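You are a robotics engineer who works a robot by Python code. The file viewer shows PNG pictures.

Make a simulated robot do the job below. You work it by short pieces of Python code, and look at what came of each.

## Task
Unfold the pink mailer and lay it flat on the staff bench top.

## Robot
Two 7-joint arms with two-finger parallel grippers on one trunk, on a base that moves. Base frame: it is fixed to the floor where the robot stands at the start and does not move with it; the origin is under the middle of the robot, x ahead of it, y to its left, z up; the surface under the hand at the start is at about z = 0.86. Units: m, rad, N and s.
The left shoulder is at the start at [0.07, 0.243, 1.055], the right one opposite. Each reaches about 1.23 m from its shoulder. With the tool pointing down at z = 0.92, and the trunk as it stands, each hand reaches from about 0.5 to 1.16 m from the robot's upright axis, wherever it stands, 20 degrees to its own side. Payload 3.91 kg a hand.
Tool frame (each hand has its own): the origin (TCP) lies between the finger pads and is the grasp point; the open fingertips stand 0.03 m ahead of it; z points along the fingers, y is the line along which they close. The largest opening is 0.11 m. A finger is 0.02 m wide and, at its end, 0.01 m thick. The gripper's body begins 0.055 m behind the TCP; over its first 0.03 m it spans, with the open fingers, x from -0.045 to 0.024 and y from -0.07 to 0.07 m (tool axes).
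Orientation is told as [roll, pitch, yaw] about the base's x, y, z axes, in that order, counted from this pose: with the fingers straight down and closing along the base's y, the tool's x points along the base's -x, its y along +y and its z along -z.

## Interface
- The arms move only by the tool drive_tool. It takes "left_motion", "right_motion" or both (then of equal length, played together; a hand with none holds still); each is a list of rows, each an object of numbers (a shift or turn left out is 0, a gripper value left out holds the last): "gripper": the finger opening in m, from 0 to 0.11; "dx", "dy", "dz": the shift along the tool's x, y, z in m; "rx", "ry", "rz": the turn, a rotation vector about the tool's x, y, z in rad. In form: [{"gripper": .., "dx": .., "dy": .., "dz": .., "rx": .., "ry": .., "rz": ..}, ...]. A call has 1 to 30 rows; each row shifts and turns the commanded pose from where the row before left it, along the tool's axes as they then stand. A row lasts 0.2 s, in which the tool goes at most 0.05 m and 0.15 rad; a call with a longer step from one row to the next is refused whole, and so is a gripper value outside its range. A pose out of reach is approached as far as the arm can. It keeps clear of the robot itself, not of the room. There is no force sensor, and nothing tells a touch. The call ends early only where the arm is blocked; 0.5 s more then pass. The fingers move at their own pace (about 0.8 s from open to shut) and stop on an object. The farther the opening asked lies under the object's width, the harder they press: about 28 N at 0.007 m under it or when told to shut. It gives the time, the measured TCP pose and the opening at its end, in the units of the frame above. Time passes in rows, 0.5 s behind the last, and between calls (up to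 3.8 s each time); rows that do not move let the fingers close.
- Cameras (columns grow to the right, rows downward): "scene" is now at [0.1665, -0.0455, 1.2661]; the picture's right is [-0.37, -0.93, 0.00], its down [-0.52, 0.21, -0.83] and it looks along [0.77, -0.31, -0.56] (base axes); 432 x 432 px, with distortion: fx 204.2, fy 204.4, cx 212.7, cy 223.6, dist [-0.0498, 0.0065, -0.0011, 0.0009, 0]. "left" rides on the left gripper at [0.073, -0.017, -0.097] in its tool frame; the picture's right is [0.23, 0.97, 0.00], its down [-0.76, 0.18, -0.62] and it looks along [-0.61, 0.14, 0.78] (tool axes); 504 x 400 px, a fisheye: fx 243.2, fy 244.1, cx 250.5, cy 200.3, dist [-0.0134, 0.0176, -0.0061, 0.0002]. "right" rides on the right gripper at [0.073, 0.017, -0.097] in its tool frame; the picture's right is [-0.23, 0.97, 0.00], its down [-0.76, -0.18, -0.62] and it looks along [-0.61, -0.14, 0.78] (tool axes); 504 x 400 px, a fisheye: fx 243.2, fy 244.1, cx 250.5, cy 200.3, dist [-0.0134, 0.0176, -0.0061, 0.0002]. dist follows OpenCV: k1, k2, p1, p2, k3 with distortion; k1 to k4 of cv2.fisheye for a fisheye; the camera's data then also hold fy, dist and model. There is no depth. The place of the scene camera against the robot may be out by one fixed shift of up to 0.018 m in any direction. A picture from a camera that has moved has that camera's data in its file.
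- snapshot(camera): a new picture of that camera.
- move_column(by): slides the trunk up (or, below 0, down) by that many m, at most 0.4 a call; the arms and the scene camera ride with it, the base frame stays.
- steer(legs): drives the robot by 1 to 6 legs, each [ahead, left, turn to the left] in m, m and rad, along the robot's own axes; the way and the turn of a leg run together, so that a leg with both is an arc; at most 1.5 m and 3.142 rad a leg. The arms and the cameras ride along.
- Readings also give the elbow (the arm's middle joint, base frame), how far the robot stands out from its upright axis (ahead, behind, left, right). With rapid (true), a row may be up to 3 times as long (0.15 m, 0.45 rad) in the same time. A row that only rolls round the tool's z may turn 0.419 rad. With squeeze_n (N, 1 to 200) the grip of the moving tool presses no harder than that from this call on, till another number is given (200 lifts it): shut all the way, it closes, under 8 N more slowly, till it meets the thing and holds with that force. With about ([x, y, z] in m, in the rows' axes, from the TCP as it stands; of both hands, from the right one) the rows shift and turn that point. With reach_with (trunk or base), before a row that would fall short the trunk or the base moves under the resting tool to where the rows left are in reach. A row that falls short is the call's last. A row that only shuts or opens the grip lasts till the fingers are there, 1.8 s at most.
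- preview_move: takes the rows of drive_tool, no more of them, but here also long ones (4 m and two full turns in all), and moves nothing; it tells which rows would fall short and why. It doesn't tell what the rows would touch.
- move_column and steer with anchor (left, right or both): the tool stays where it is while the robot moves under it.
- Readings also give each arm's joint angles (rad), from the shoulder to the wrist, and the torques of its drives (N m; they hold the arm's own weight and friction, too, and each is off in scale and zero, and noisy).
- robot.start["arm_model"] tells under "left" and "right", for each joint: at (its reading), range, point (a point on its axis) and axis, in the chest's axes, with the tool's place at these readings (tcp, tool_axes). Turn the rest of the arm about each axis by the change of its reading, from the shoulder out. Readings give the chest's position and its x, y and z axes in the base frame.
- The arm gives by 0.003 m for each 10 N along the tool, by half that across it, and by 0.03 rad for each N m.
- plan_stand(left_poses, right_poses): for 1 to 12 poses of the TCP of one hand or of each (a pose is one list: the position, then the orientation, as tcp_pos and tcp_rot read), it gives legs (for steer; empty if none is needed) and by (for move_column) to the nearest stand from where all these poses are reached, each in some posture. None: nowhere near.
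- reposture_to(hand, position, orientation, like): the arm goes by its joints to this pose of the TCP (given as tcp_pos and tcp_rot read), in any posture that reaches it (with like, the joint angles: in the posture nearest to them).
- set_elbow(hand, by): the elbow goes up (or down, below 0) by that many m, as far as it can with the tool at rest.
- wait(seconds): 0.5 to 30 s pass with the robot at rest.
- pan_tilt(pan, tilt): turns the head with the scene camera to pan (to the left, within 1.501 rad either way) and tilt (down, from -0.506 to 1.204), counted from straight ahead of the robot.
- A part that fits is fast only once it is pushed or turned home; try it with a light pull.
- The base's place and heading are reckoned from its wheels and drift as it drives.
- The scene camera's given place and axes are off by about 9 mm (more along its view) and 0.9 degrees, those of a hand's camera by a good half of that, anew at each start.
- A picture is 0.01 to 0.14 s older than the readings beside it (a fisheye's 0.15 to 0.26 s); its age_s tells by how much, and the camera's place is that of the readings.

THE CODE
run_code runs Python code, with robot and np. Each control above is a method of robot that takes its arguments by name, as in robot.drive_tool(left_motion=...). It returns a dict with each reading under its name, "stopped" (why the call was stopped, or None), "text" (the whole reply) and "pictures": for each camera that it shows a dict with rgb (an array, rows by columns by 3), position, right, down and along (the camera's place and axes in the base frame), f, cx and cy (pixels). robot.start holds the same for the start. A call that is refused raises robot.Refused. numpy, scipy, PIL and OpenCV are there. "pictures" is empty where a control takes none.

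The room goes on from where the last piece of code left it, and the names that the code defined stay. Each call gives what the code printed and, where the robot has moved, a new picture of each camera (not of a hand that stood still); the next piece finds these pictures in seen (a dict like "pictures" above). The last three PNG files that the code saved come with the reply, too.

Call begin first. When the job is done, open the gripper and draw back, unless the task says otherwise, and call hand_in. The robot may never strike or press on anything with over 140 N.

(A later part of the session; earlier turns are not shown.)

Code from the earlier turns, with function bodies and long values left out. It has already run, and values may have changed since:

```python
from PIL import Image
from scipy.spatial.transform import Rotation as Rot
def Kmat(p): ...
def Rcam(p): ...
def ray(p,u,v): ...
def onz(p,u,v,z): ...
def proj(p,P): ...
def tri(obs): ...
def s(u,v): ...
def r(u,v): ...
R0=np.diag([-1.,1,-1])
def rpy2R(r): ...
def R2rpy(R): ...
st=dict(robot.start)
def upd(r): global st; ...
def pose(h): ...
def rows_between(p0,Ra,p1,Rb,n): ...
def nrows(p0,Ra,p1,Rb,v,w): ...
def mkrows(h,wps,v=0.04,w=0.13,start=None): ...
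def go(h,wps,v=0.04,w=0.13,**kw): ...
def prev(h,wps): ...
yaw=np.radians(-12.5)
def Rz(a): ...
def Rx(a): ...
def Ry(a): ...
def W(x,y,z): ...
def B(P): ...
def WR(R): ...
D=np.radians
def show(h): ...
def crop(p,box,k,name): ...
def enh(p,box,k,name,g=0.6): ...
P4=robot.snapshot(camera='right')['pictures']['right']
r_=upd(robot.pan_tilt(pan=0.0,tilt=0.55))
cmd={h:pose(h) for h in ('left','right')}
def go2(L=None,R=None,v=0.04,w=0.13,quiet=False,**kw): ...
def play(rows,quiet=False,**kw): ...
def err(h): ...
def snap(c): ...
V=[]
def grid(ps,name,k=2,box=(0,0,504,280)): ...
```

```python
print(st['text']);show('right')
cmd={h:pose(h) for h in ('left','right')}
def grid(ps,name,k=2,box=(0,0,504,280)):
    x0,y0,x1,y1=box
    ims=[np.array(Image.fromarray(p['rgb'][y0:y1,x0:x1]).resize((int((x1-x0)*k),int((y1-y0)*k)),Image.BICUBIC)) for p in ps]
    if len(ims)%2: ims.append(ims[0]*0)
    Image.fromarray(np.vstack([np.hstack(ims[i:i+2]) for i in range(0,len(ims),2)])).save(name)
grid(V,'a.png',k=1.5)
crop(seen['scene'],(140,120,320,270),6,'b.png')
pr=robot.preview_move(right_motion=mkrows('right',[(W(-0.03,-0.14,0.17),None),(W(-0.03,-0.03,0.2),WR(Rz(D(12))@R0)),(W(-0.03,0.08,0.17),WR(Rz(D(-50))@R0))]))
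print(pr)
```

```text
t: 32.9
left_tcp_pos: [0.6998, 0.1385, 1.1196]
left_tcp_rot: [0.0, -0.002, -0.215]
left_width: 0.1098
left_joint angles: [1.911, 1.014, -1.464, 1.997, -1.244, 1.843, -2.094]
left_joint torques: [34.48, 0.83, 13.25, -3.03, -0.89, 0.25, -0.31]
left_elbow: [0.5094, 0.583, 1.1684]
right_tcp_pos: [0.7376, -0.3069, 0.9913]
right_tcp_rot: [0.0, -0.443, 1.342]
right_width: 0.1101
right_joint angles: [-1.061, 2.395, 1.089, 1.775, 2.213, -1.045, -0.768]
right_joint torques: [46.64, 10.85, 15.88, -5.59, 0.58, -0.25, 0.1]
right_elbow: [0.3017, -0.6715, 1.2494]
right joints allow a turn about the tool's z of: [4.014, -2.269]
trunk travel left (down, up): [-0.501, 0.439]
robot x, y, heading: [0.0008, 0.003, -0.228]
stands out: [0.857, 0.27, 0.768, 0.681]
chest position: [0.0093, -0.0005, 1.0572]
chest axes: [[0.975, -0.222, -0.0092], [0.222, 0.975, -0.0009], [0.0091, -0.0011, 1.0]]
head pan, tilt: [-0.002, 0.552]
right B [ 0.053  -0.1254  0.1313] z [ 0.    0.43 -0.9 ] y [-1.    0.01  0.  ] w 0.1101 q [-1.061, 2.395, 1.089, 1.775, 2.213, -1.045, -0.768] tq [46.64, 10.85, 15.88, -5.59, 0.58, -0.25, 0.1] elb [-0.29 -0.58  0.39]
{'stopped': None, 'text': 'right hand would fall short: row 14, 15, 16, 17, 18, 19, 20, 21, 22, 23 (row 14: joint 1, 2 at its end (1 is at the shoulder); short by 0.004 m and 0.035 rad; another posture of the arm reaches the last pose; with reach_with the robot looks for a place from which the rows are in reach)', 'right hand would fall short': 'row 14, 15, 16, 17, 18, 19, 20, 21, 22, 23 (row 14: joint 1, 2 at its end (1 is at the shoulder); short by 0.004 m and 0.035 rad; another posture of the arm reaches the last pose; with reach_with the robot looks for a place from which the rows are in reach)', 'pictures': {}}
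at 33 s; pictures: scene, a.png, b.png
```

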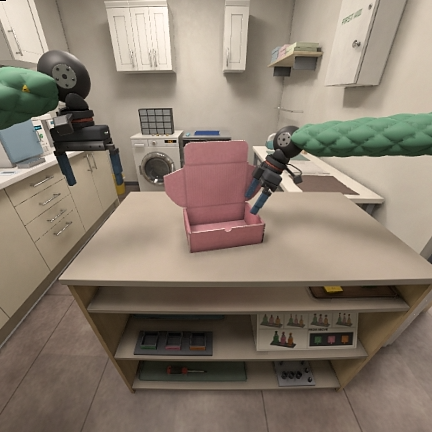

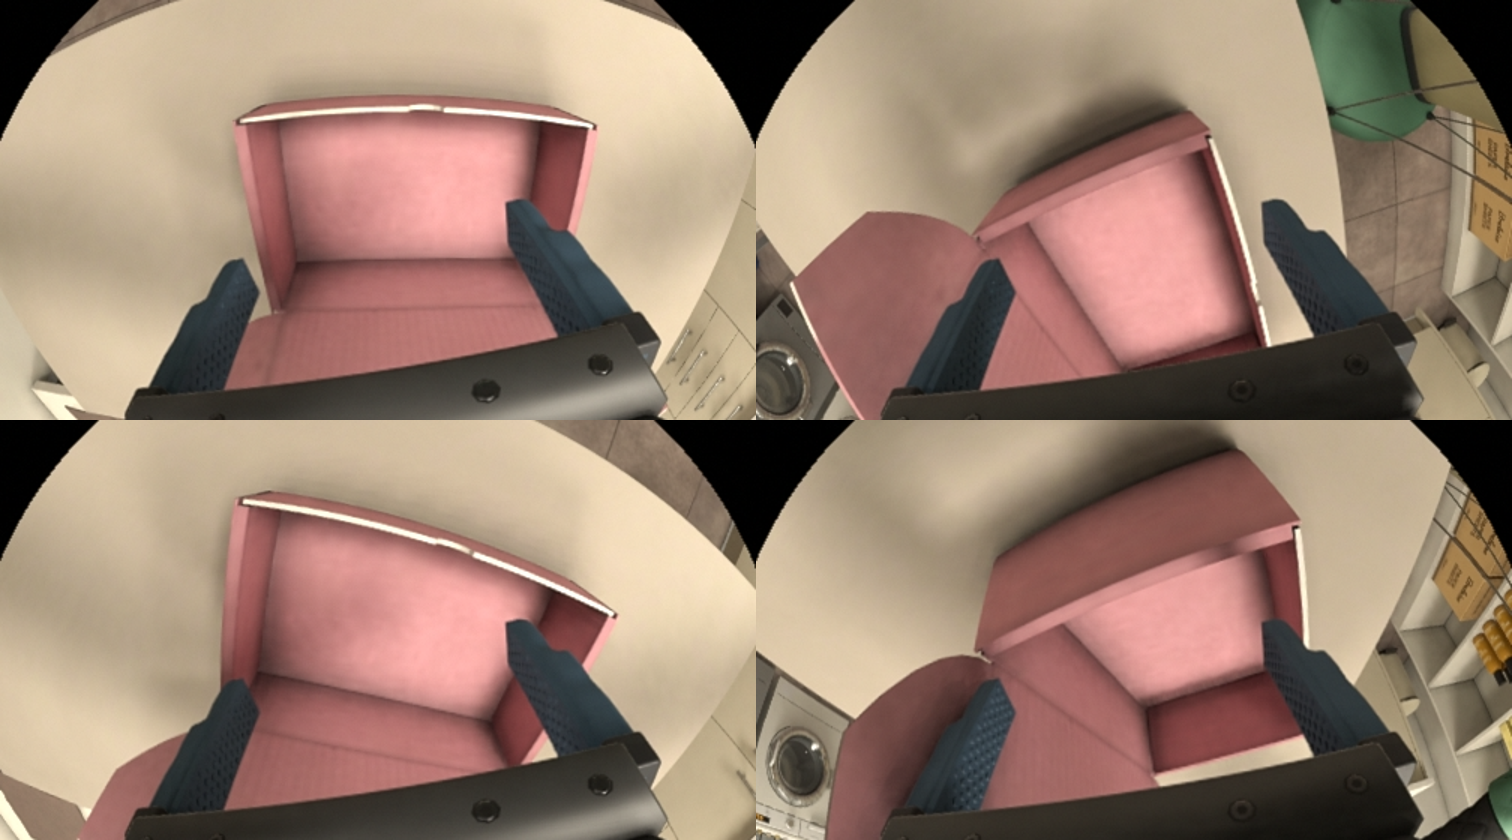

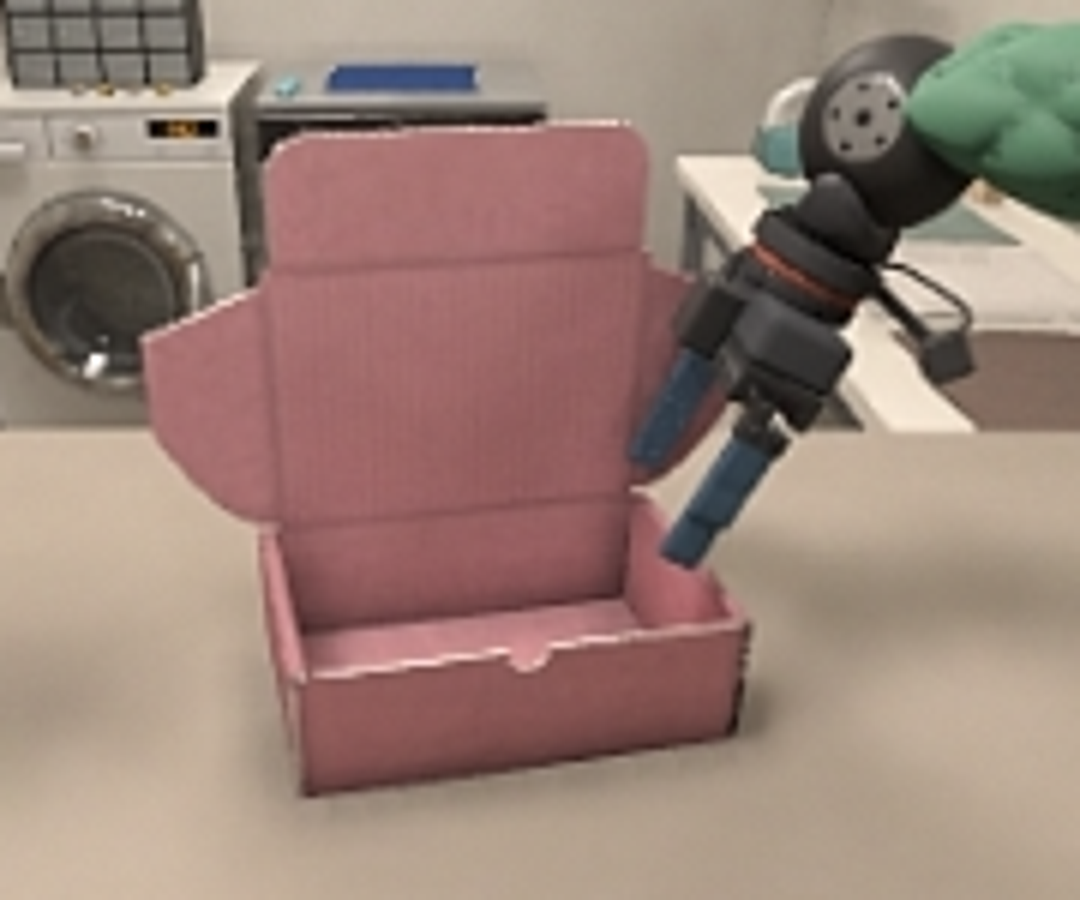

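```python
class Short(Exception): pass
def play(rows,quiet=False,tol=0.015,**kw):
    n=max(len(x) for x in rows.values())
    for i in range(0,n,30):
        args={h+'_motion':rows[h][i:i+30] for h in rows}
        pr=robot.preview_move(**args,**{k:v for k,v in kw.items() if k=='about'})
        if 'would fall short' in pr['text']: raise Short('PREVIEW '+pr['text'])
        r=upd(robot.drive_tool(**args,**kw))
        if r.get('stopped') or 'short' in r['text']:
            print(r['text'])
            for h in rows: cmd[h]=pose(h)
            raise Short('stopped')
        for h in rows:
            p,R=cmd[h]
            for o in rows[h][i:i+30]:
                p=p+R@np.array([o.get('dx',0),o.get('dy',0),o.get('dz',0)]);R=R@Rot.from_rotvec([o.get('rx',0),o.get('ry',0),o.get('rz',0)]).as_matrix()
            cmd[h]=(p,R)
        for h in rows:
            if np.linalg.norm(pose(h)[0]-cmd[h][0])>tol:
                err(h); cmd[h]=pose(h); raise Short('off track')
    if not quiet:
        for h in rows: err(h)
    return r
go2(R=[(W(-0.02,-0.15,0.16),None),(W(-0.12,-0.3,0.25),WR(R0))])
AM=robot.start['arm_model']
def fk(h,q,allp=False):
    m=AM[h];R=np.eye(3);t=np.zeros(3);pts=[];axs=[]
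    for i in range(7):
        a=np.array(m['axis'][i]);a=a/np.linalg.norm(a);p=np.array(m['point'][i])
        pts.append(R@p+t);axs.append(R@a)
        Ri=Rot.from_rotvec(a*(q[i]-m['at'][i])).as_matrix()
        t=t+R@(p-Ri@p);R=R@Ri
    C=np.array(st['chest axes']).T;c=np.array(st['chest position'])
    P=C@(R@np.array(m['tcp'])+t)+c;Rt=C@R@np.array(m['tool_axes']).T
    if allp: return P,Rt,[C@x+c for x in pts],[C@x for x in axs]
    return P,Rt
for h in cmd: print(fk(h,st[h+'_joint angles'])[0],pose(h)[0])
from scipy.optimize import least_squares
def ik(h,p,R,q0,wq=0.01):
    rg=np.array(AM[h]['range']);q0=np.clip(q0,rg[:,0]+.02,rg[:,1]-.02)
    def f(q):
        P,Rt=fk(h,q);return np.r_[(P-p)*10,Rot.from_matrix(Rt@R.T).as_rotvec()*2,wq*(q-q0)]
    s_=least_squares(f,q0,bounds=(rg[:,0],rg[:,1]));return s_.x,np.linalg.norm(s_.fun[:6])
ql=np.array(st['left_joint angles'])
for sg in [(1,1,-1,1,-1,-1,-1),(1,1,-1,1,-1,1,-1),(1,1,1,1,1,1,1)]:
    q=ql*sg;P,Rt,pts,_=fk('right',q,True);print(sg,B(P),Rt[:,2],B(pts[3]))
show('left');show('right')
```

```text
right B [-0.1195 -0.2992  0.2498] err mm [ 0.5  0.8 -0.2] rot [ 0.  -0.3  0.6] w 0.1101 tq [28.93, 24.23, 12.73, -9.99, 0.35, -0.61, 0.07]
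[0.6908 0.1414 1.1239] [0.6991 0.1373 1.1195]
[ 0.522  -0.4362  1.1151] [ 0.5316 -0.4393  1.1098]
(1, 1, -1, 1, -1, -1, -1) [-0.8918 -0.8483  0.356 ] [ 0.0207 -0.2256  0.9741] [-0.4289 -0.7049  0.2868]
(1, 1, -1, 1, -1, 1, -1) [-0.8191 -0.7528  0.0104] [ 0.5034  0.1824 -0.8447] [-0.4289 -0.7049  0.2868]
(1, 1, 1, 1, 1, 1, 1) [-0.093  -0.2754  0.2652] [ 0.0085 -0.006  -1.    ] [-0.3698 -0.666   0.3076]
left B [-0.0807  0.2999  0.2595] z [ 0.  0. -1.] y [-0.  1. -0.] w 0.1098 q [1.911, 1.011, -1.466, 1.991, -1.244, 1.845, -2.098] tq [34.3, 0.78, 12.91, -2.28, -0.9, 0.3, -0.34] elb [-0.36  0.7   0.3 ]
right B [-0.1195 -0.2992  0.2498] z [ 0.01  0.   -1.  ] y [-0.01  1.    0.  ] w 0.1101 q [-0.365, 2.295, 0.583, 2.075, 2.204, -1.339, 0.763] tq [28.93, 24.23, 12.73, -9.99, 0.35, -0.61, 0.07] elb [-0.5  -0.62  0.53]
at 38 s; pictures: scene, right
```

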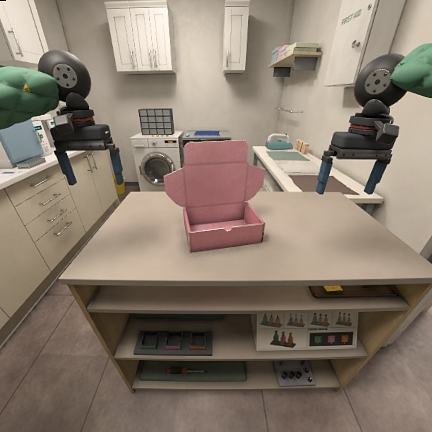

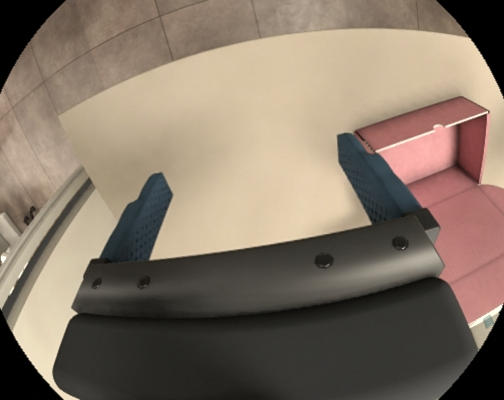

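```python
r_=upd(robot.move_column(by=0.22))
cmd={h:pose(h) for h in ('left','right')}
upd(robot.pan_tilt(pan=-1.1,tilt=0.55)); A1=snap('scene')
upd(robot.pan_tilt(pan=1.1,tilt=0.55)); A2=snap('scene')
upd(robot.pan_tilt(pan=0,tilt=0.7))
grid([A2,A1],'a.png',k=2,box=(0,0,432,432))
show('left');show('right')
```

```text
left B [-0.0801  0.2995  0.48  ] z [ 0.  0. -1.] y [-0.  1. -0.] w 0.1098 q [1.92, 1.012, -1.475, 1.995, -1.241, 1.84, -2.098] tq [34.07, 0.69, 13.14, -2.6, -0.86, 0.3, -0.3] elb [-0.36  0.7   0.53]
right B [-0.1199 -0.2993  0.4693] z [ 0.01  0.   -1.  ] y [-0.01  1.    0.  ] w 0.1101 q [-0.367, 2.29, 0.588, 2.077, 2.203, -1.342, 0.766] tq [28.33, 23.88, 12.44, -10.81, 0.42, -0.68, 0.11] elb [-0.5  -0.62  0.75]
at 47 s; pictures: scene, right, left, a.png
```

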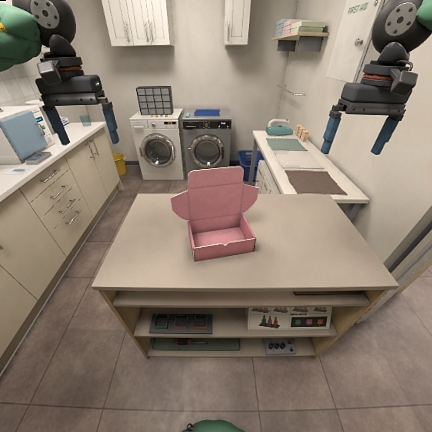

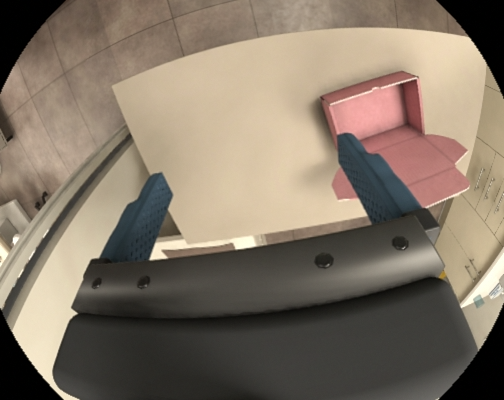

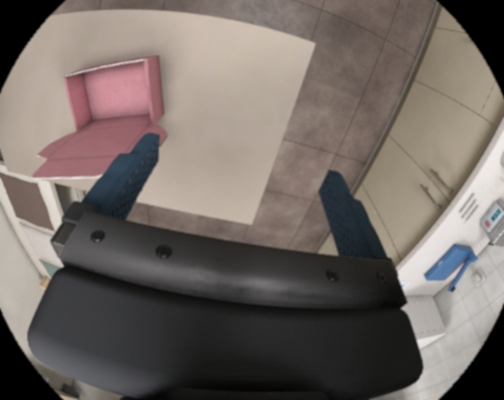

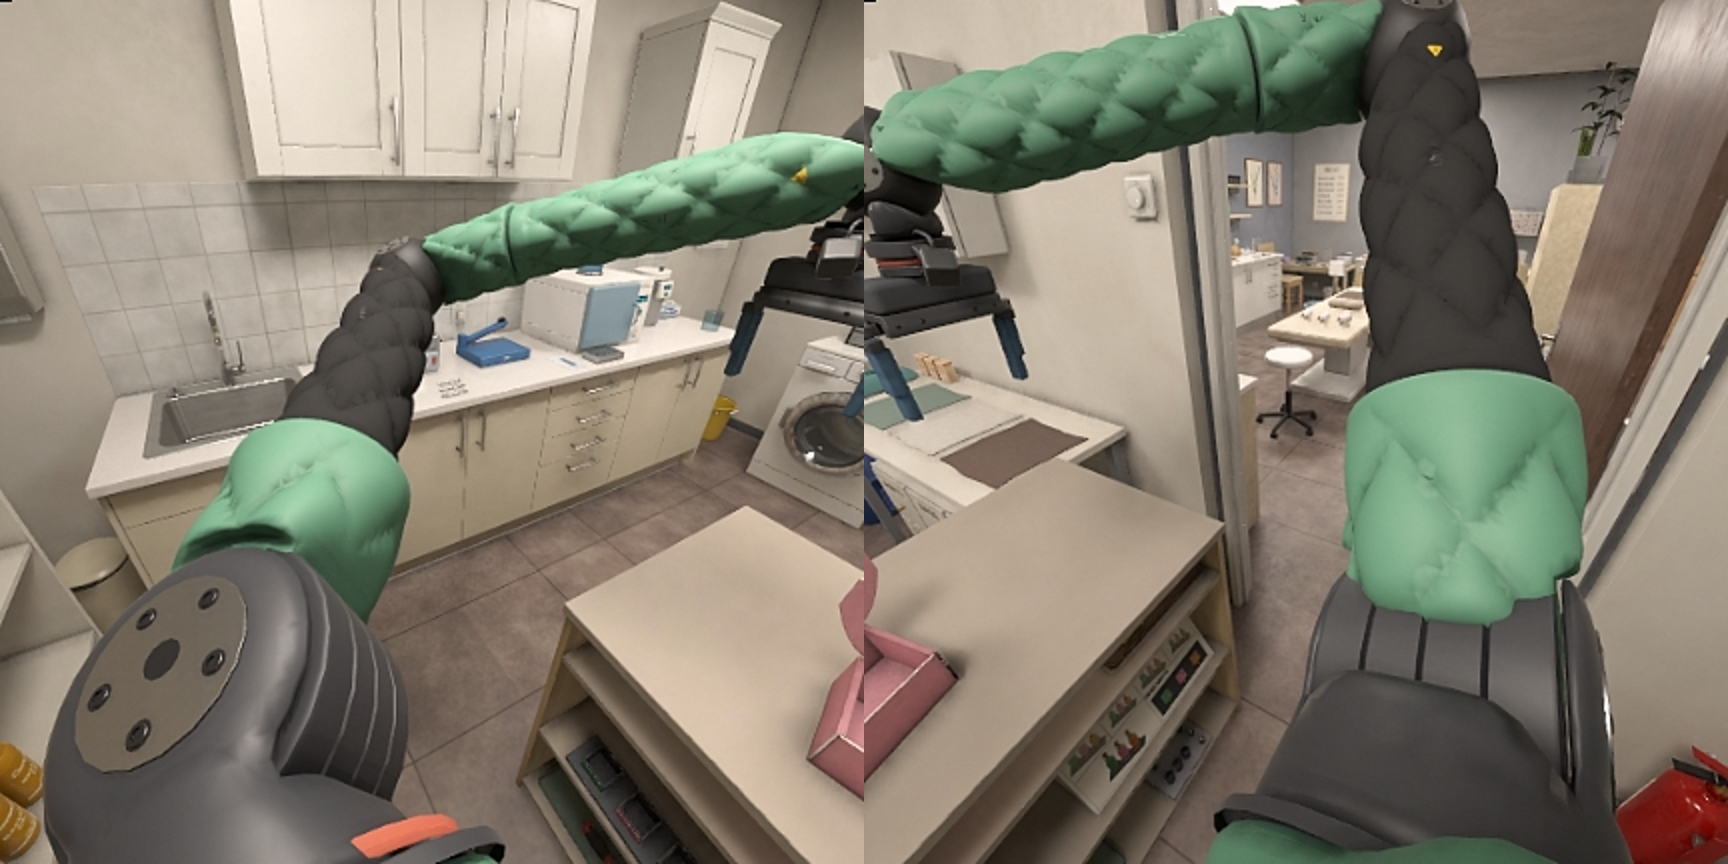

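```python
print('door jamb',B(onz(A1,(1240-864)/2,604/2,0)),'left cab',B(onz(A2,560/2,525/2,0)))
q,e=ik('right',W(-0.1,-0.3,0.4),WR(R0),ql);print(q,e,B(fk('right',q,True)[2][3]))
q0=np.array(st['right_joint angles'])
for t in np.linspace(0,1,9):
    P,Rt,pts,_=fk('right',q0+(q-q0)*t,True);print(B(P),B(pts[3]))
```

```text
door jamb [ 0.0682 -1.0033 -0.86  ] left cab [ 0.7515  1.2269 -0.86  ]
[ 1.8216  1.0992 -1.5152  2.0757 -1.3312  1.7552 -2.1449] 1.0045938914337481e-05 [-0.396  -0.6912  0.4899]
[-0.1272 -0.297   0.476 ] [-0.5028 -0.6181  0.7544]
[-0.0585 -0.4194  0.531 ] [-0.6021 -0.6731  0.716 ]
[-0.0363 -0.5036  0.5929] [-0.6691 -0.7167  0.6451]
[-0.0464 -0.5206  0.6277] [-0.6937 -0.7471  0.5592]
[-0.0717 -0.4698  0.621 ] [-0.6744 -0.7633  0.4785]
[-0.1036 -0.3801  0.5716] [-0.6187 -0.7651  0.4216]
[-0.1302 -0.3002  0.491 ] [-0.5411 -0.7529  0.4021]
[-0.131  -0.2721  0.4148] [-0.4605 -0.7277  0.4257]
[-0.1 -0.3  0.4] [-0.396  -0.6912  0.4899]
at 47 s; pictures: none, as the robot has not moved
```

```python
r_=upd(robot.reposture_to(hand='right',position=W(-0.1,-0.3,0.4).tolist(),orientation=R2rpy(WR(R0)).tolist(),like=q.tolist()))
print(r_['text'])
cmd={h:pose(h) for h in ('left','right')}
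cmd['right']=(W(-0.1,-0.3,0.4),WR(R0)); err('right')
go2(L=[(W(-0.1,0.3,0.25),WR(R0))],R=[(W(-0.1,-0.3,0.25),WR(R0))])
show('left');show('right')
```

```text
t: 55.3
left_tcp_pos: [0.6993, 0.1362, 1.3402]
left_tcp_rot: [0.0, -0.002, -0.215]
left_width: 0.1098
left_joint angles: [1.916, 1.014, -1.471, 1.998, -1.241, 1.841, -2.094]
left_joint torques: [33.99, 0.85, 13.08, -2.72, -0.92, 0.23, -0.35]
left_elbow: [0.5074, 0.5833, 1.3903]
right_tcp_pos: [0.5498, -0.4444, 1.2592]
right_tcp_rot: [0.001, 0.0, -0.222]
right_width: 0.1101
right_joint angles: [1.766, 1.101, -1.433, 2.096, -1.339, 1.789, -2.119]
right_joint torques: [35.24, -4.25, 15.13, -3.76, 0.36, -0.61, 0.17]
right_elbow: [0.1765, -0.7651, 1.3377]
trunk travel left (down, up): [-0.721, 0.219]
robot x, y, heading: [0.0008, 0.003, -0.228]
stands out: [0.713, 0.27, 0.767, 0.794]
chest position: [0.0093, -0.0037, 1.2758]
chest axes: [[0.975, -0.222, -0.0082], [0.222, 0.975, 0.0002], [0.008, -0.002, 1.0]]
head pan, tilt: [-0.002, 0.702]
right B [-0.1006 -0.3003  0.3992] err mm [-0.6 -0.3 -0.8] rot [ 0.1 -0.  -0.2] w 0.1101 tq [35.24, -4.25, 15.13, -3.76, 0.36, -0.61, 0.17]
left B [-0.1008  0.3012  0.2503] err mm [-0.8  1.2  0.3] rot [ 0.1 -0.1 -0.3] w 0.1098 tq [32.6, 5.76, 13.75, 2.66, -0.7, 0.31, -0.37]
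right B [-0.1008 -0.2995  0.2502] err mm [-0.8  0.5  0.2] rot [ 0.1 -0.  -0.2] w 0.1101 tq [35.34, 1.0, 15.9, -0.67, 0.53, -0.58, 0.08]
left B [-0.1008  0.3012  0.2503] z [ 0.  0. -1.] y [0.01 1.   0.  ] w 0.1098 q [1.665, 1.101, -1.616, 2.168, -1.522, 1.576, -2.075] tq [32.6, 5.76, 13.75, 2.66, -0.7, 0.31, -0.37] elb [-0.38  0.72  0.44]
right B [-0.1008 -0.2995  0.2502] z [ 0.  0. -1.] y [0. 1. 0.] w 0.1101 q [1.602, 1.136, -1.543, 2.154, -1.534, 1.604, -2.124] tq [35.34, 1.0, 15.9, -0.67, 0.53, -0.58, 0.08] elb [-0.41 -0.7   0.42]
at 57 s; pictures: scene, right, left
```

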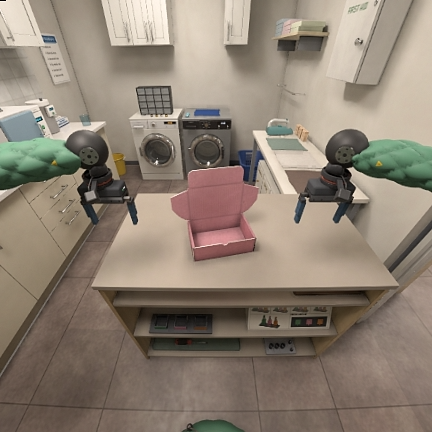

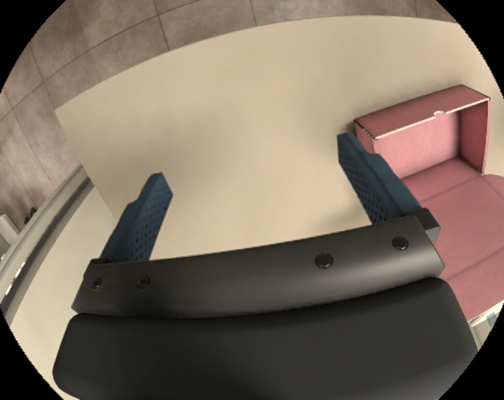

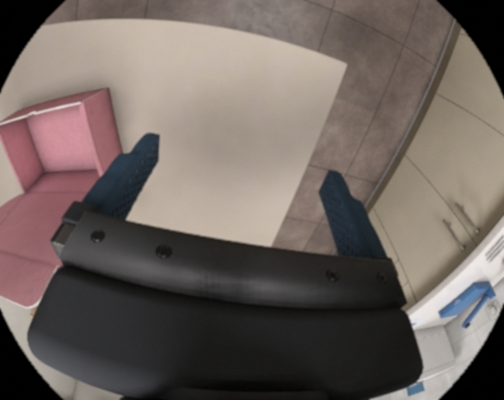

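```python
V2=[]
go2(L=[(W(-0.08,0.3,0.25),WR(R0))],R=[(W(-0.04,0.0,0.2),WR(Rz(D(24))@R0))]); robot.wait(seconds=0.5); V2.append(snap('right'))
go2(R=[(W(-0.1,-0.3,0.25),WR(R0))]);
go2(L=[(W(-0.04,0.02,0.2),WR(Rz(D(0))@R0))]); robot.wait(seconds=0.5); V2.append(snap('left'))
go2(L=[(W(-0.08,0.3,0.25),WR(R0))])
crop(V2[0],(130,40,430,240),4,'a.png');crop(V2[1],(70,40,370,240),4,'b.png')
```

```text
left B [-0.0805  0.3007  0.2499] err mm [-0.5  0.7 -0.1] rot [ 0.1 -0.1 -0.3] w 0.1098 tq [32.96, 5.8, 13.64, 1.52, -0.84, 0.15, -0.38]
right B [-0.0407 -0.001   0.2007] err mm [-0.7 -1.   0.7] rot [-0.   0.1  0. ] w 0.1101 tq [49.97, 1.59, 17.28, 0.59, 0.49, -0.57, 0.14]
right B [-0.1004 -0.2999  0.2517] err mm [-0.4  0.1  1.7] rot [ 0.3 -0.1  0.4] w 0.1101 tq [34.61, 1.11, 15.71, -0.92, 0.44, -0.67, 0.06]
left B [-0.0398  0.0161  0.1995] err mm [ 0.2 -3.9 -0.5] rot [ 0.1 -0.1 -0.4] w 0.1098 tq [45.37, 7.25, 14.85, 3.6, -0.84, 0.13, -0.35]
left B [-0.0792  0.2997  0.2502] err mm [ 0.8 -0.3  0.2] rot [ 0.1 -0.1 -0.3] w 0.1098 tq [33.47, 5.58, 14.08, 2.28, -0.81, 0.31, -0.36]
at 69 s; pictures: scene, left, a.png, b.png
```

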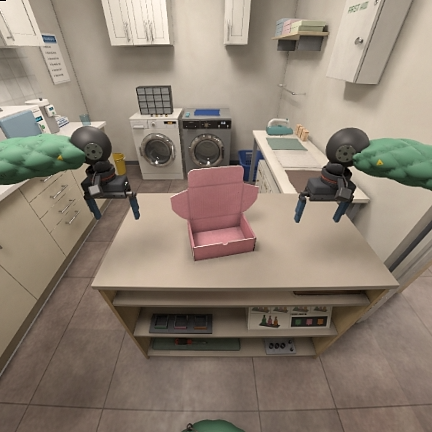

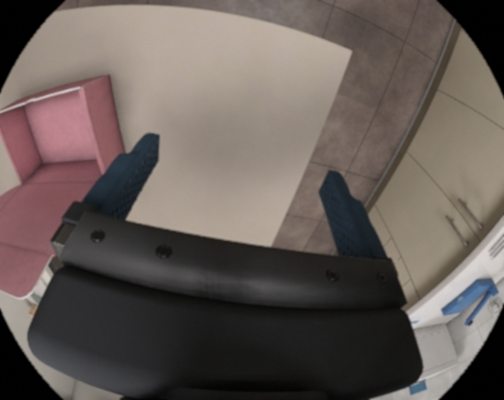

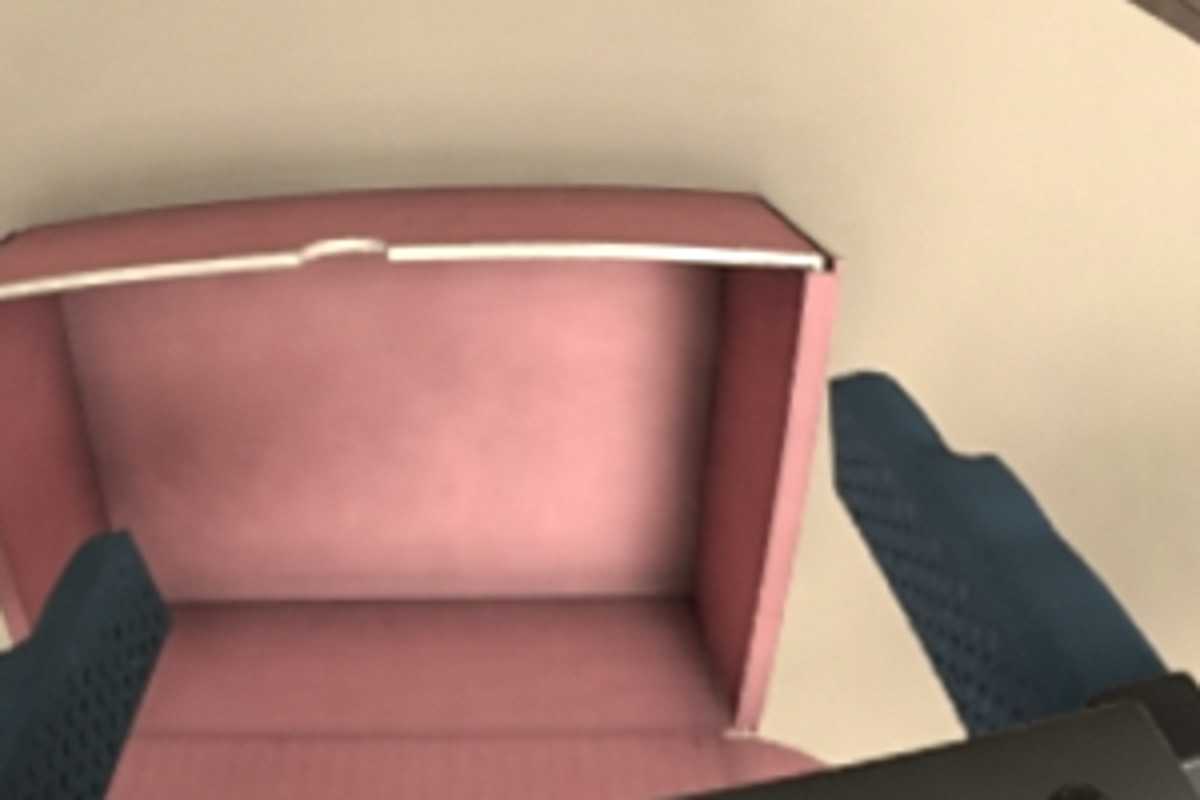

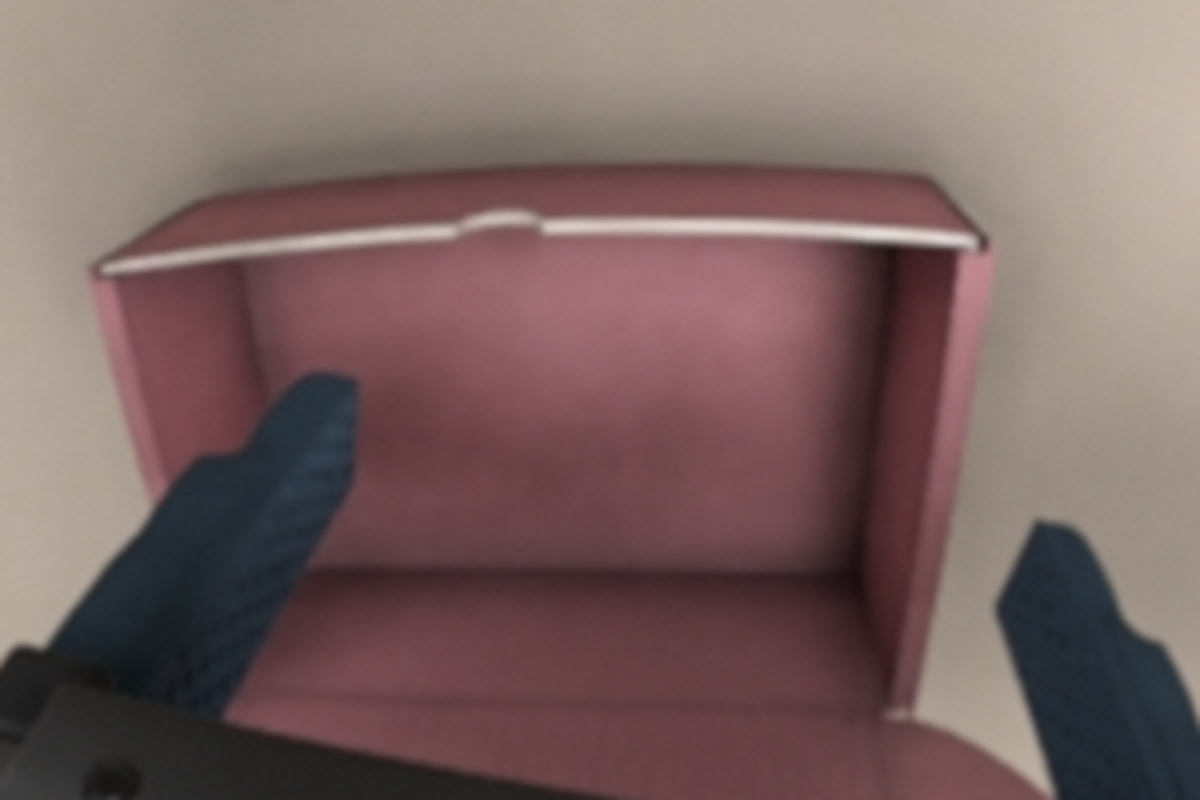

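```python
crop(V[0],(130,40,430,240),4,'a.png');crop(V[1],(100,55,400,255),4,'b.png');crop(V[2],(130,30,430,230),4,'c.png')
```

```text
at 69 s; pictures: a.png, b.png, c.png
```

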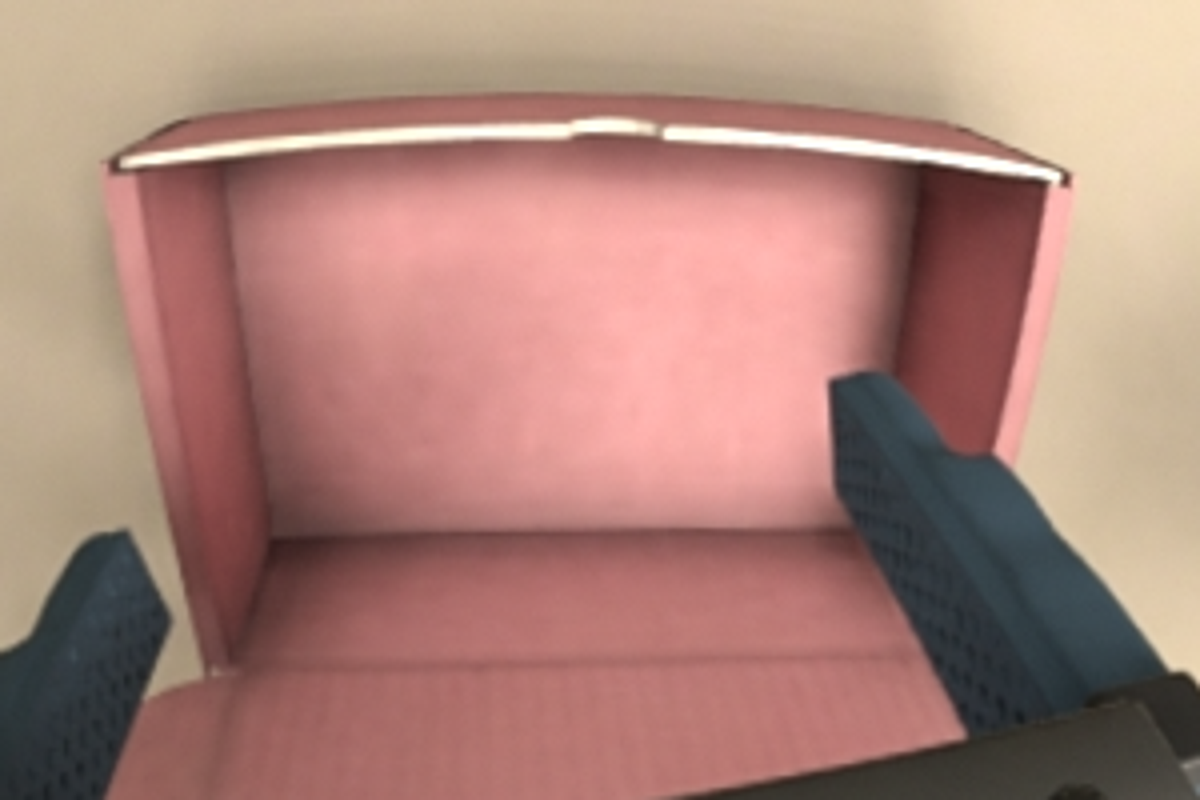

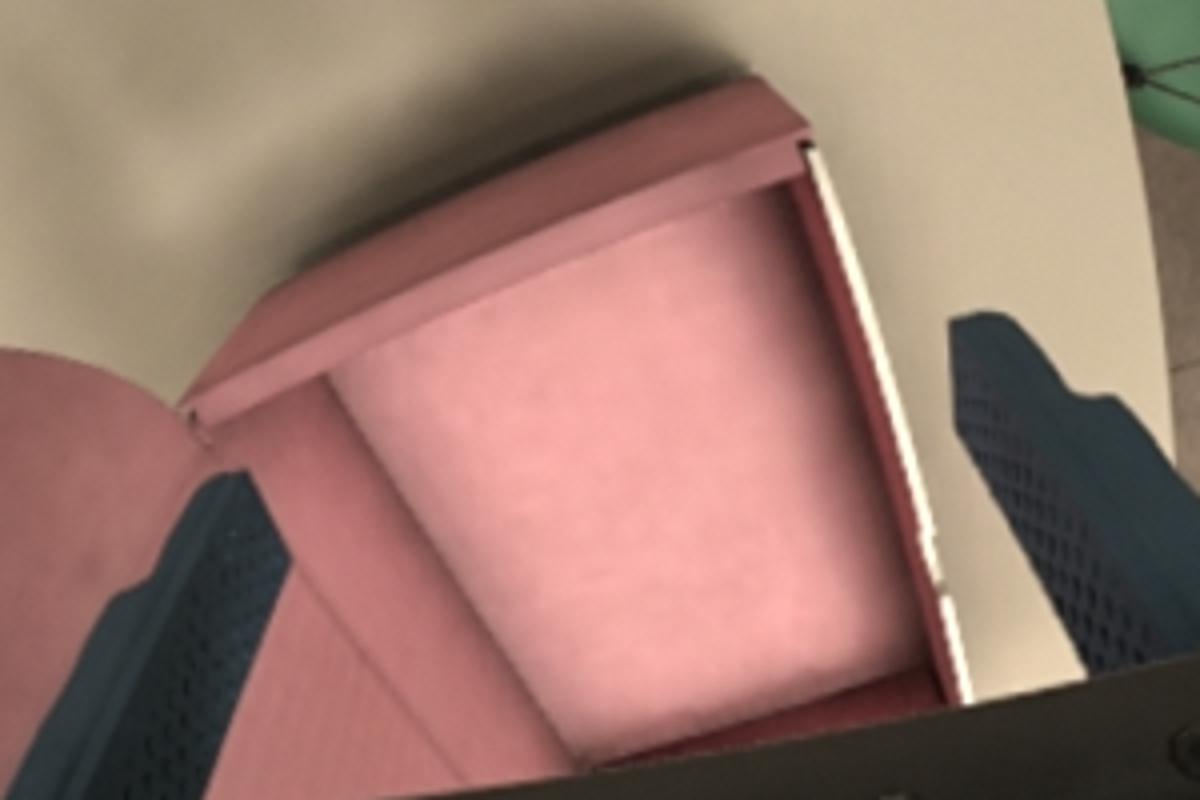

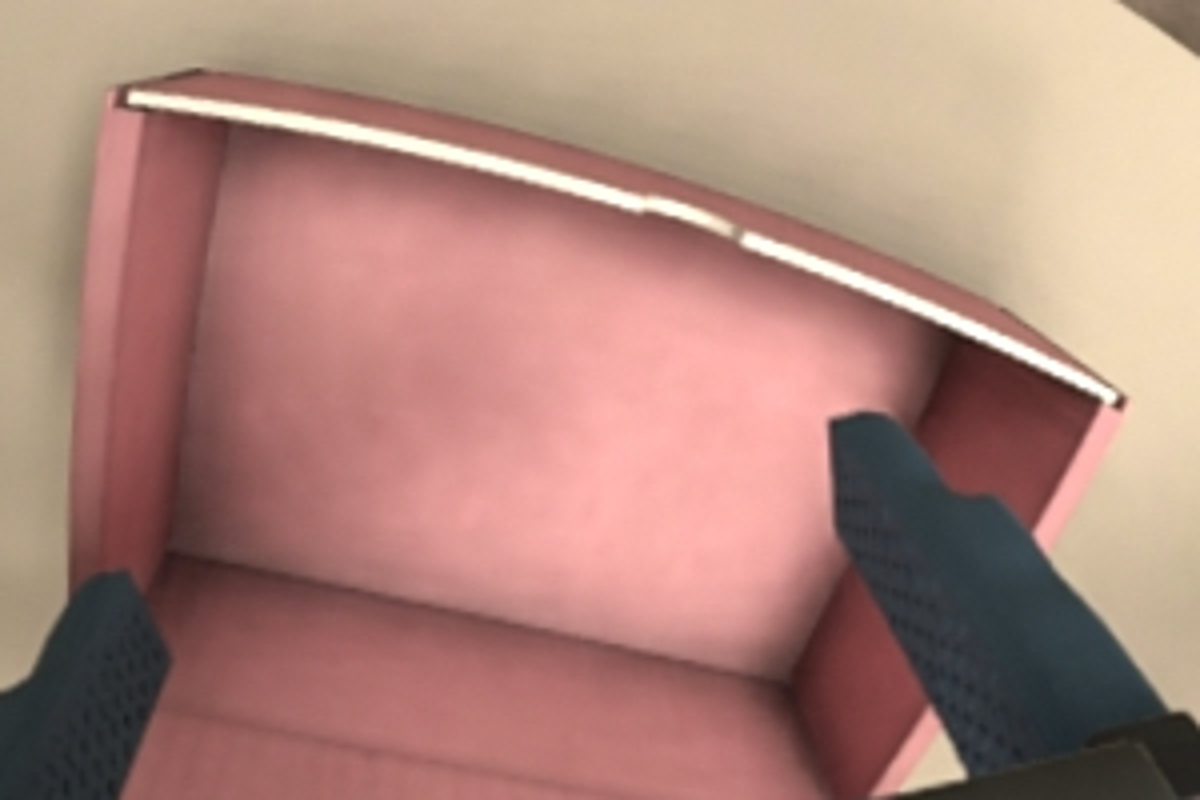

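```python
def px(o,k): return lambda u,v:(o[0]+(u+.5)/k-.5,o[1]+(v+.5)/k-.5)
a=px((130,40),4);b=px((100,55),4);c=px((130,30),4);d=px((70,40),4)
obs=[(V[0],'right',0,{'FRT':a(102,160),'FLT':a(1076,175),'FRB':a(183,117),'FLB':a(968,125),'BRT':a(205,674),'BRI':a(270,540),'FRS':a(136,172),'FLS':a(1044,184)}),
(V[1],'right',0,{'FRT':b(812,130),'FRB':b(760,74),'BRT':b(180,407),'BRB':b(258,298),'BLI':b(588,768),'FRS':b(804,174)}),
(V[2],'right',0,{'FRT':c(109,88),'FLT':c(1130,400),'FRB':c(195,68),'FLB':c(1008,309),'BRI':c(168,550),'BLI':c(787,682),'FRS':c(143,110)}),
(V2[0],'right',1,{'FLT':a(840,257),'FLB':a(760,194),'BLI':a(694,597),'BLT':a(757,735),'FLS':a(806,272)}),
(V2[1],'left',1,{'FLT':d(994,240),'FLB':d(930,176),'BLI':d(860,577),'BLT':d(914,715),'FRT':d(88,267),'FRB':d(200,199),'FLS':d(958,252),'FRS':d(117,278)})]
tips={'right':{(1,1):a(830,382),(-1,1):a(835,487),(1,-1):a(127,532),(-1,-1):a(170,614)},'left':{(1,-1):d(357,380),(-1,-1):d(352,482),(1,1):d(1040,521),(-1,1):d(997,606)}}
MN={}
for h in ('left','right'):
    p=robot.start['pictures'][h];P=np.array(robot.start[h+'_tcp_pos']);R=rpy2R(robot.start[h+'_tcp_rot'])
    MN[h]=(R.T@(p['position']-P),R.T@Rcam(p));print(h,MN[h])
def corr(p,x):
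    q=dict(p);Rc=Rcam(p);q['position']=p['position']+Rc@x[:3];R2=Rc@Rot.from_rotvec(x[3:]).as_matrix()
    q['right'],q['down'],q['along']=R2.T;return q
def bp(n,Wd,Dp,H,s_):
    t=0.0025
    sx=-1 if n[0]=='F' else 1; sy=1 if n[1]=='L' else -1
    return {'T':(sx*Dp/2,sy*Wd/2,H),'B':(sx*Dp/2,sy*Wd/2,0.001),'I':(sx*(Dp/2-t),sy*(Wd/2-s_),t),'S':(sx*(Dp/2-t),sy*(Wd/2-s_),H)}[n[2]]
def f(x):
    cr={'right':x[:6],'left':x[6:12]};Wd,Dp,H,s_,z0=x[12:17];res=[]
    for p,h,k,o in obs:
        q=corr(p,cr[h]);cx,cy,an=x[17+3*k:20+3*k]
        for n,uv in o.items():
            res+=list(proj(q,W(*(np.array([cx,cy,z0])+Rz(an)@bp(n,Wd,Dp,H,s_))))[0]-uv)
    for h in tips:
        p=dict(robot.start['pictures'][h]);p['position']=MN[h][0];p['right'],p['down'],p['along']=MN[h][1].T
        q=corr(p,cr[h])
        for (sx,sy),uv in tips[h].items(): res+=list(0.5*(proj(q,[sx*x[23],sy*0.055,0.03])[0]-uv))
    return np.r_[res,x[:3]/0.004*.5,x[3:6]/0.008*.5,x[6:9]/0.004*.5,x[9:12]/0.008*.5]
sol=least_squares(f,np.r_[np.zeros(12),0.236,0.15,0.075,0.009,0,0,0,0,0,0,0.2,0.009]);x=sol.x
print(x[:6],x[6:12],'\nW D H s z0',x[12:17],'\nposes',x[17:23],x[23],'\n',sol.fun.round(1))
CR={'right':x[:6],'left':x[6:12]}
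```

```text
left (array([ 0.0707, -0.0171, -0.0974]), array([[ 0.2287, -0.7612, -0.6068],
       [ 0.9735,  0.1785,  0.1429],
       [-0.0005, -0.6232,  0.7819]]))
right (array([ 0.072 ,  0.0165, -0.0961]), array([[-0.2281, -0.7615, -0.6067],
       [ 0.9736, -0.18  , -0.14  ],
       [-0.0025, -0.6227,  0.7825]]))
[ 0.0025 -0.001   0.0014 -0.0056 -0.0101 -0.0008] [ 0.004  -0.002  -0.0057 -0.0183  0.0027 -0.0022] 
W D H s z0 [0.2368 0.1541 0.0722 0.0087 0.0027] 
poses [ 0.0016 -0.0048 -0.0115  0.0277 -0.0191  0.2012] 0.008903989655367038 
 [-1.   0.5 -0.4 -0.3 -0.2 -0.3 -2.5 -0.8  0.1 -1.1  0.1 -0.4 -0.7 -1.3
  0.2 -1.4 -1.1  0.1 -0.6  0.1 -1.   0.3  1.5 -1.4 -1.   0.8  1.5 -0.1
 -0.4  1.4  0.6  1.3  2.1  0.3 -0.3  0.1 -0.   1.   0.9  1.6  0.9  0.1
 -0.3  0.9  1.4  0.1  0.4  0.1 -0.7 -1.  -0.5 -1.1 -0.1  0.6  1.3  0.6
  0.4  0.6 -0.7 -0.6 -0.2  1.1  0.1  0.2 -0.  -0.8 -0.8 -0.5  0.7  0.1
  0.7  0.1 -0.1 -0.   0.   0.6  0.1 -0.1  0.3 -0.5 -0.3 -0.3  0.  -0.4
  0.3 -0.1  0.2 -0.3 -0.6 -0.   0.5 -0.2 -0.7 -1.1  0.2 -0.1]
at 69 s; pictures: none, as the robot has not moved
```

```python
def snap(c):
    p=robot.snapshot(camera=c)['pictures'][c]
    return corr(p,CR[c]) if c in CR else p
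bx=np.array([0.0277,-0.0191,0]);an=0.2012
g=bx+Rz(an)@np.array([-0.015,-0.114,0])
go2(R=[(W(g[0],g[1],0.15),WR(Rz(an)@R0),0.04)])
go2(R=[(W(g[0],g[1],0.085),None)],v=0.02)
```

```text
right B [ 0.0361 -0.1338  0.1495] err mm [ 0.3  0.  -0.5] rot [-0.1 -0.   0.2] w 0.0403 tq [49.23, 2.95, 17.75, 0.96, 0.33, -0.65, 0.2]
right B [ 0.0365 -0.1341  0.0852] err mm [ 0.7 -0.3  0.2] rot [-0.1 -0.   0.2] w 0.0403 tq [49.6, 3.88, 17.71, 2.29, 0.37, -0.68, 0.12]
at 74 s; pictures: scene, right
```

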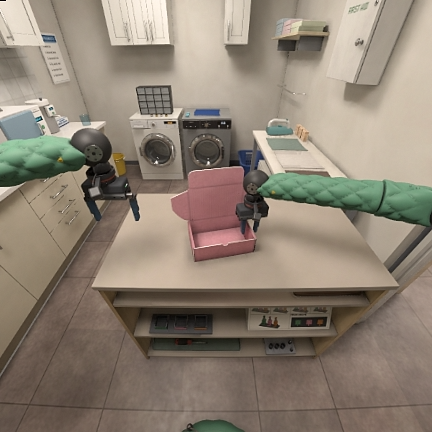

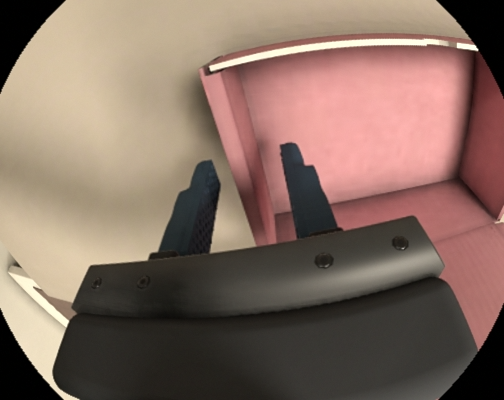

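```python
def grip(h,wd,**kw):
    return play({h:[dict(gripper=float(wd))]},**kw)
grip('right',0.0,squeeze_n=8)
play({'right':[dict(dx=0.)]*3})
go2(R=[(W(-0.015,-0.114,0.085),WR(R0))],v=0.006,w=0.025)
```

```text
right B [ 0.0366 -0.1337  0.0856] err mm [0.8 0.1 0.6] rot [-0.   0.1  0.2] w 0.0092 tq [48.62, 3.16, 17.05, 1.73, 0.41, -0.64, 0.07]
right B [ 0.0367 -0.1337  0.0856] err mm [0.9 0.1 0.6] rot [-0.1 -0.   0.2] w 0.0092 tq [49.11, 3.53, 17.03, 2.21, 0.3, -0.73, 0.12]
right B [-0.015  -0.1132  0.0863] err mm [-0.   0.8  1.3] rot [-0.2  0.1  0.4] w 0.0092 tq [46.11, 4.11, 16.57, 2.54, 0.36, -0.69, 0.13]
at 79 s; pictures: scene, right
```

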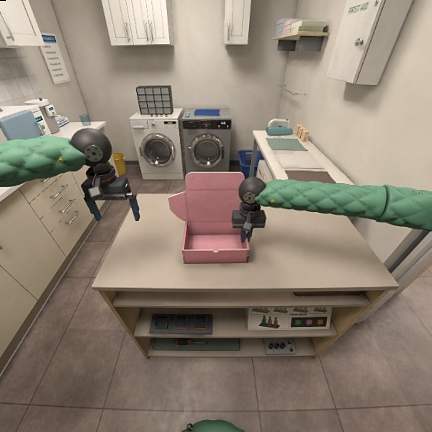

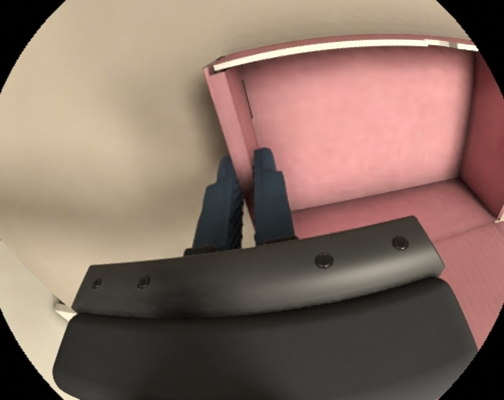

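```python
Q=snap('right')
enh(Q,(190,40,330,240),6,'a.png')
```

```text
at 79 s; pictures: a.png
```

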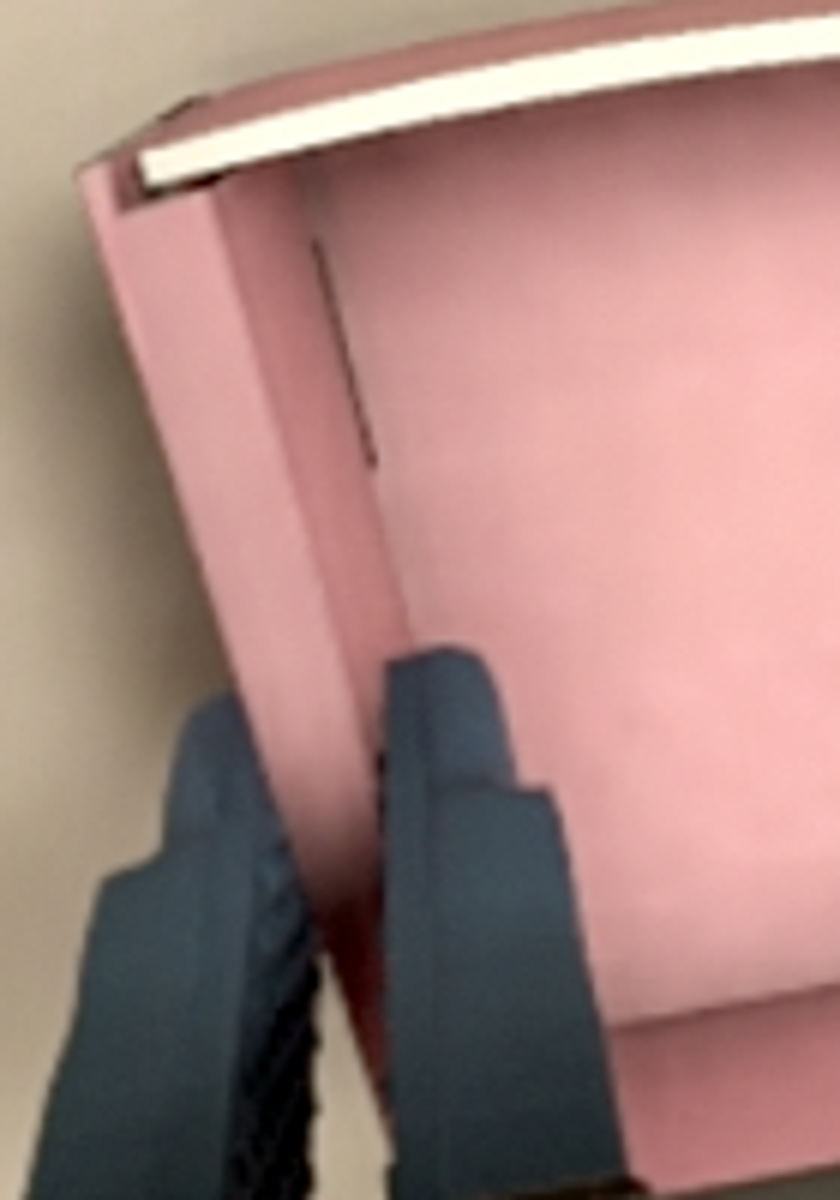

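```python
grip('right',0.04)
go2(R=[(W(-0.015,-0.114,0.16),None),(W(-0.1,-0.36,0.36),None)],L=[(W(-0.1,0.36,0.36),None)])
def repost(h,p,R,like):
    q,e=ik(h,p,R,like);print(q,e)
    r=upd(robot.reposture_to(hand=h,position=p.tolist(),orientation=R2rpy(R).tolist(),like=q.tolist()))
    cmd[h]=(p,R);err(h);show(h)
for h,sg in (('left',1),('right',-1)):
    q=np.array(st[h+'_joint angles']);q[4]+=np.pi;q[5]*=-1;q[6]+=np.pi
    try: repost(h,W(-0.1,0.36*sg,0.36),WR(R0),q)
    except robot.Refused as e: print(e)
```

```text
right B [-0.0149 -0.1133  0.0858] err mm [0.1 0.7 0.8] rot [-0.2  0.1  0.4] w 0.0399 tq [47.75, 3.54, 16.67, 2.4, 0.42, -0.58, 0.14]
left B [-0.1008  0.3595  0.3597] err mm [-0.8 -0.5 -0.3] rot [ 0.1 -0.1 -0.3] w 0.1098 tq [29.24, 1.98, 13.22, -0.33, -0.96, 0.22, -0.4]
right B [-0.1006 -0.3597  0.3606] err mm [-0.6  0.3  0.6] rot [-0.2  0.1  0.4] w 0.0399 tq [32.62, -3.06, 15.42, -3.27, 0.31, -0.66, 0.1]
[ 1.794   1.1635 -1.5592  2.0935  1.7559 -1.7158  0.9497] 8.997756666551826e-07
left B [-0.1005  0.3594  0.36  ] err mm [-0.5 -0.6  0. ] rot [0.2 0.  0. ] w 0.1098 tq [29.71, 2.85, 13.34, 0.1, -0.87, 0.22, -0.4]
left B [-0.1005  0.3594  0.36  ] z [-0.  0. -1.] y [-0.  1.  0.] w 0.1098 q [1.756, 1.176, -1.487, 2.112, 1.756, -1.747, 0.96] tq [29.71, 2.85, 13.34, 0.1, -0.87, 0.22, -0.4] elb [-0.42  0.74  0.46]
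[ 1.7296  1.1966 -1.4769  2.0684  1.7411 -1.7525  0.8849] 1.0666140054375397e-06
right B [-0.0987 -0.3593  0.3602] err mm [1.3 0.7 0.2] rot [ 0.1 -0.1  0. ] w 0.0399 tq [33.09, -2.37, 15.56, -2.44, 0.38, -0.61, 0.14]
right B [-0.0987 -0.3593  0.3602] z [ 0.  0. -1.] y [-0.  1.  0.] w 0.0399 q [1.703, 1.201, -1.428, 2.089, 1.74, -1.77, 0.906] tq [33.09, -2.37, 15.56, -2.44, 0.38, -0.61, 0.14] elb [-0.44 -0.72  0.45]
at 97 s; pictures: scene, right, left
```

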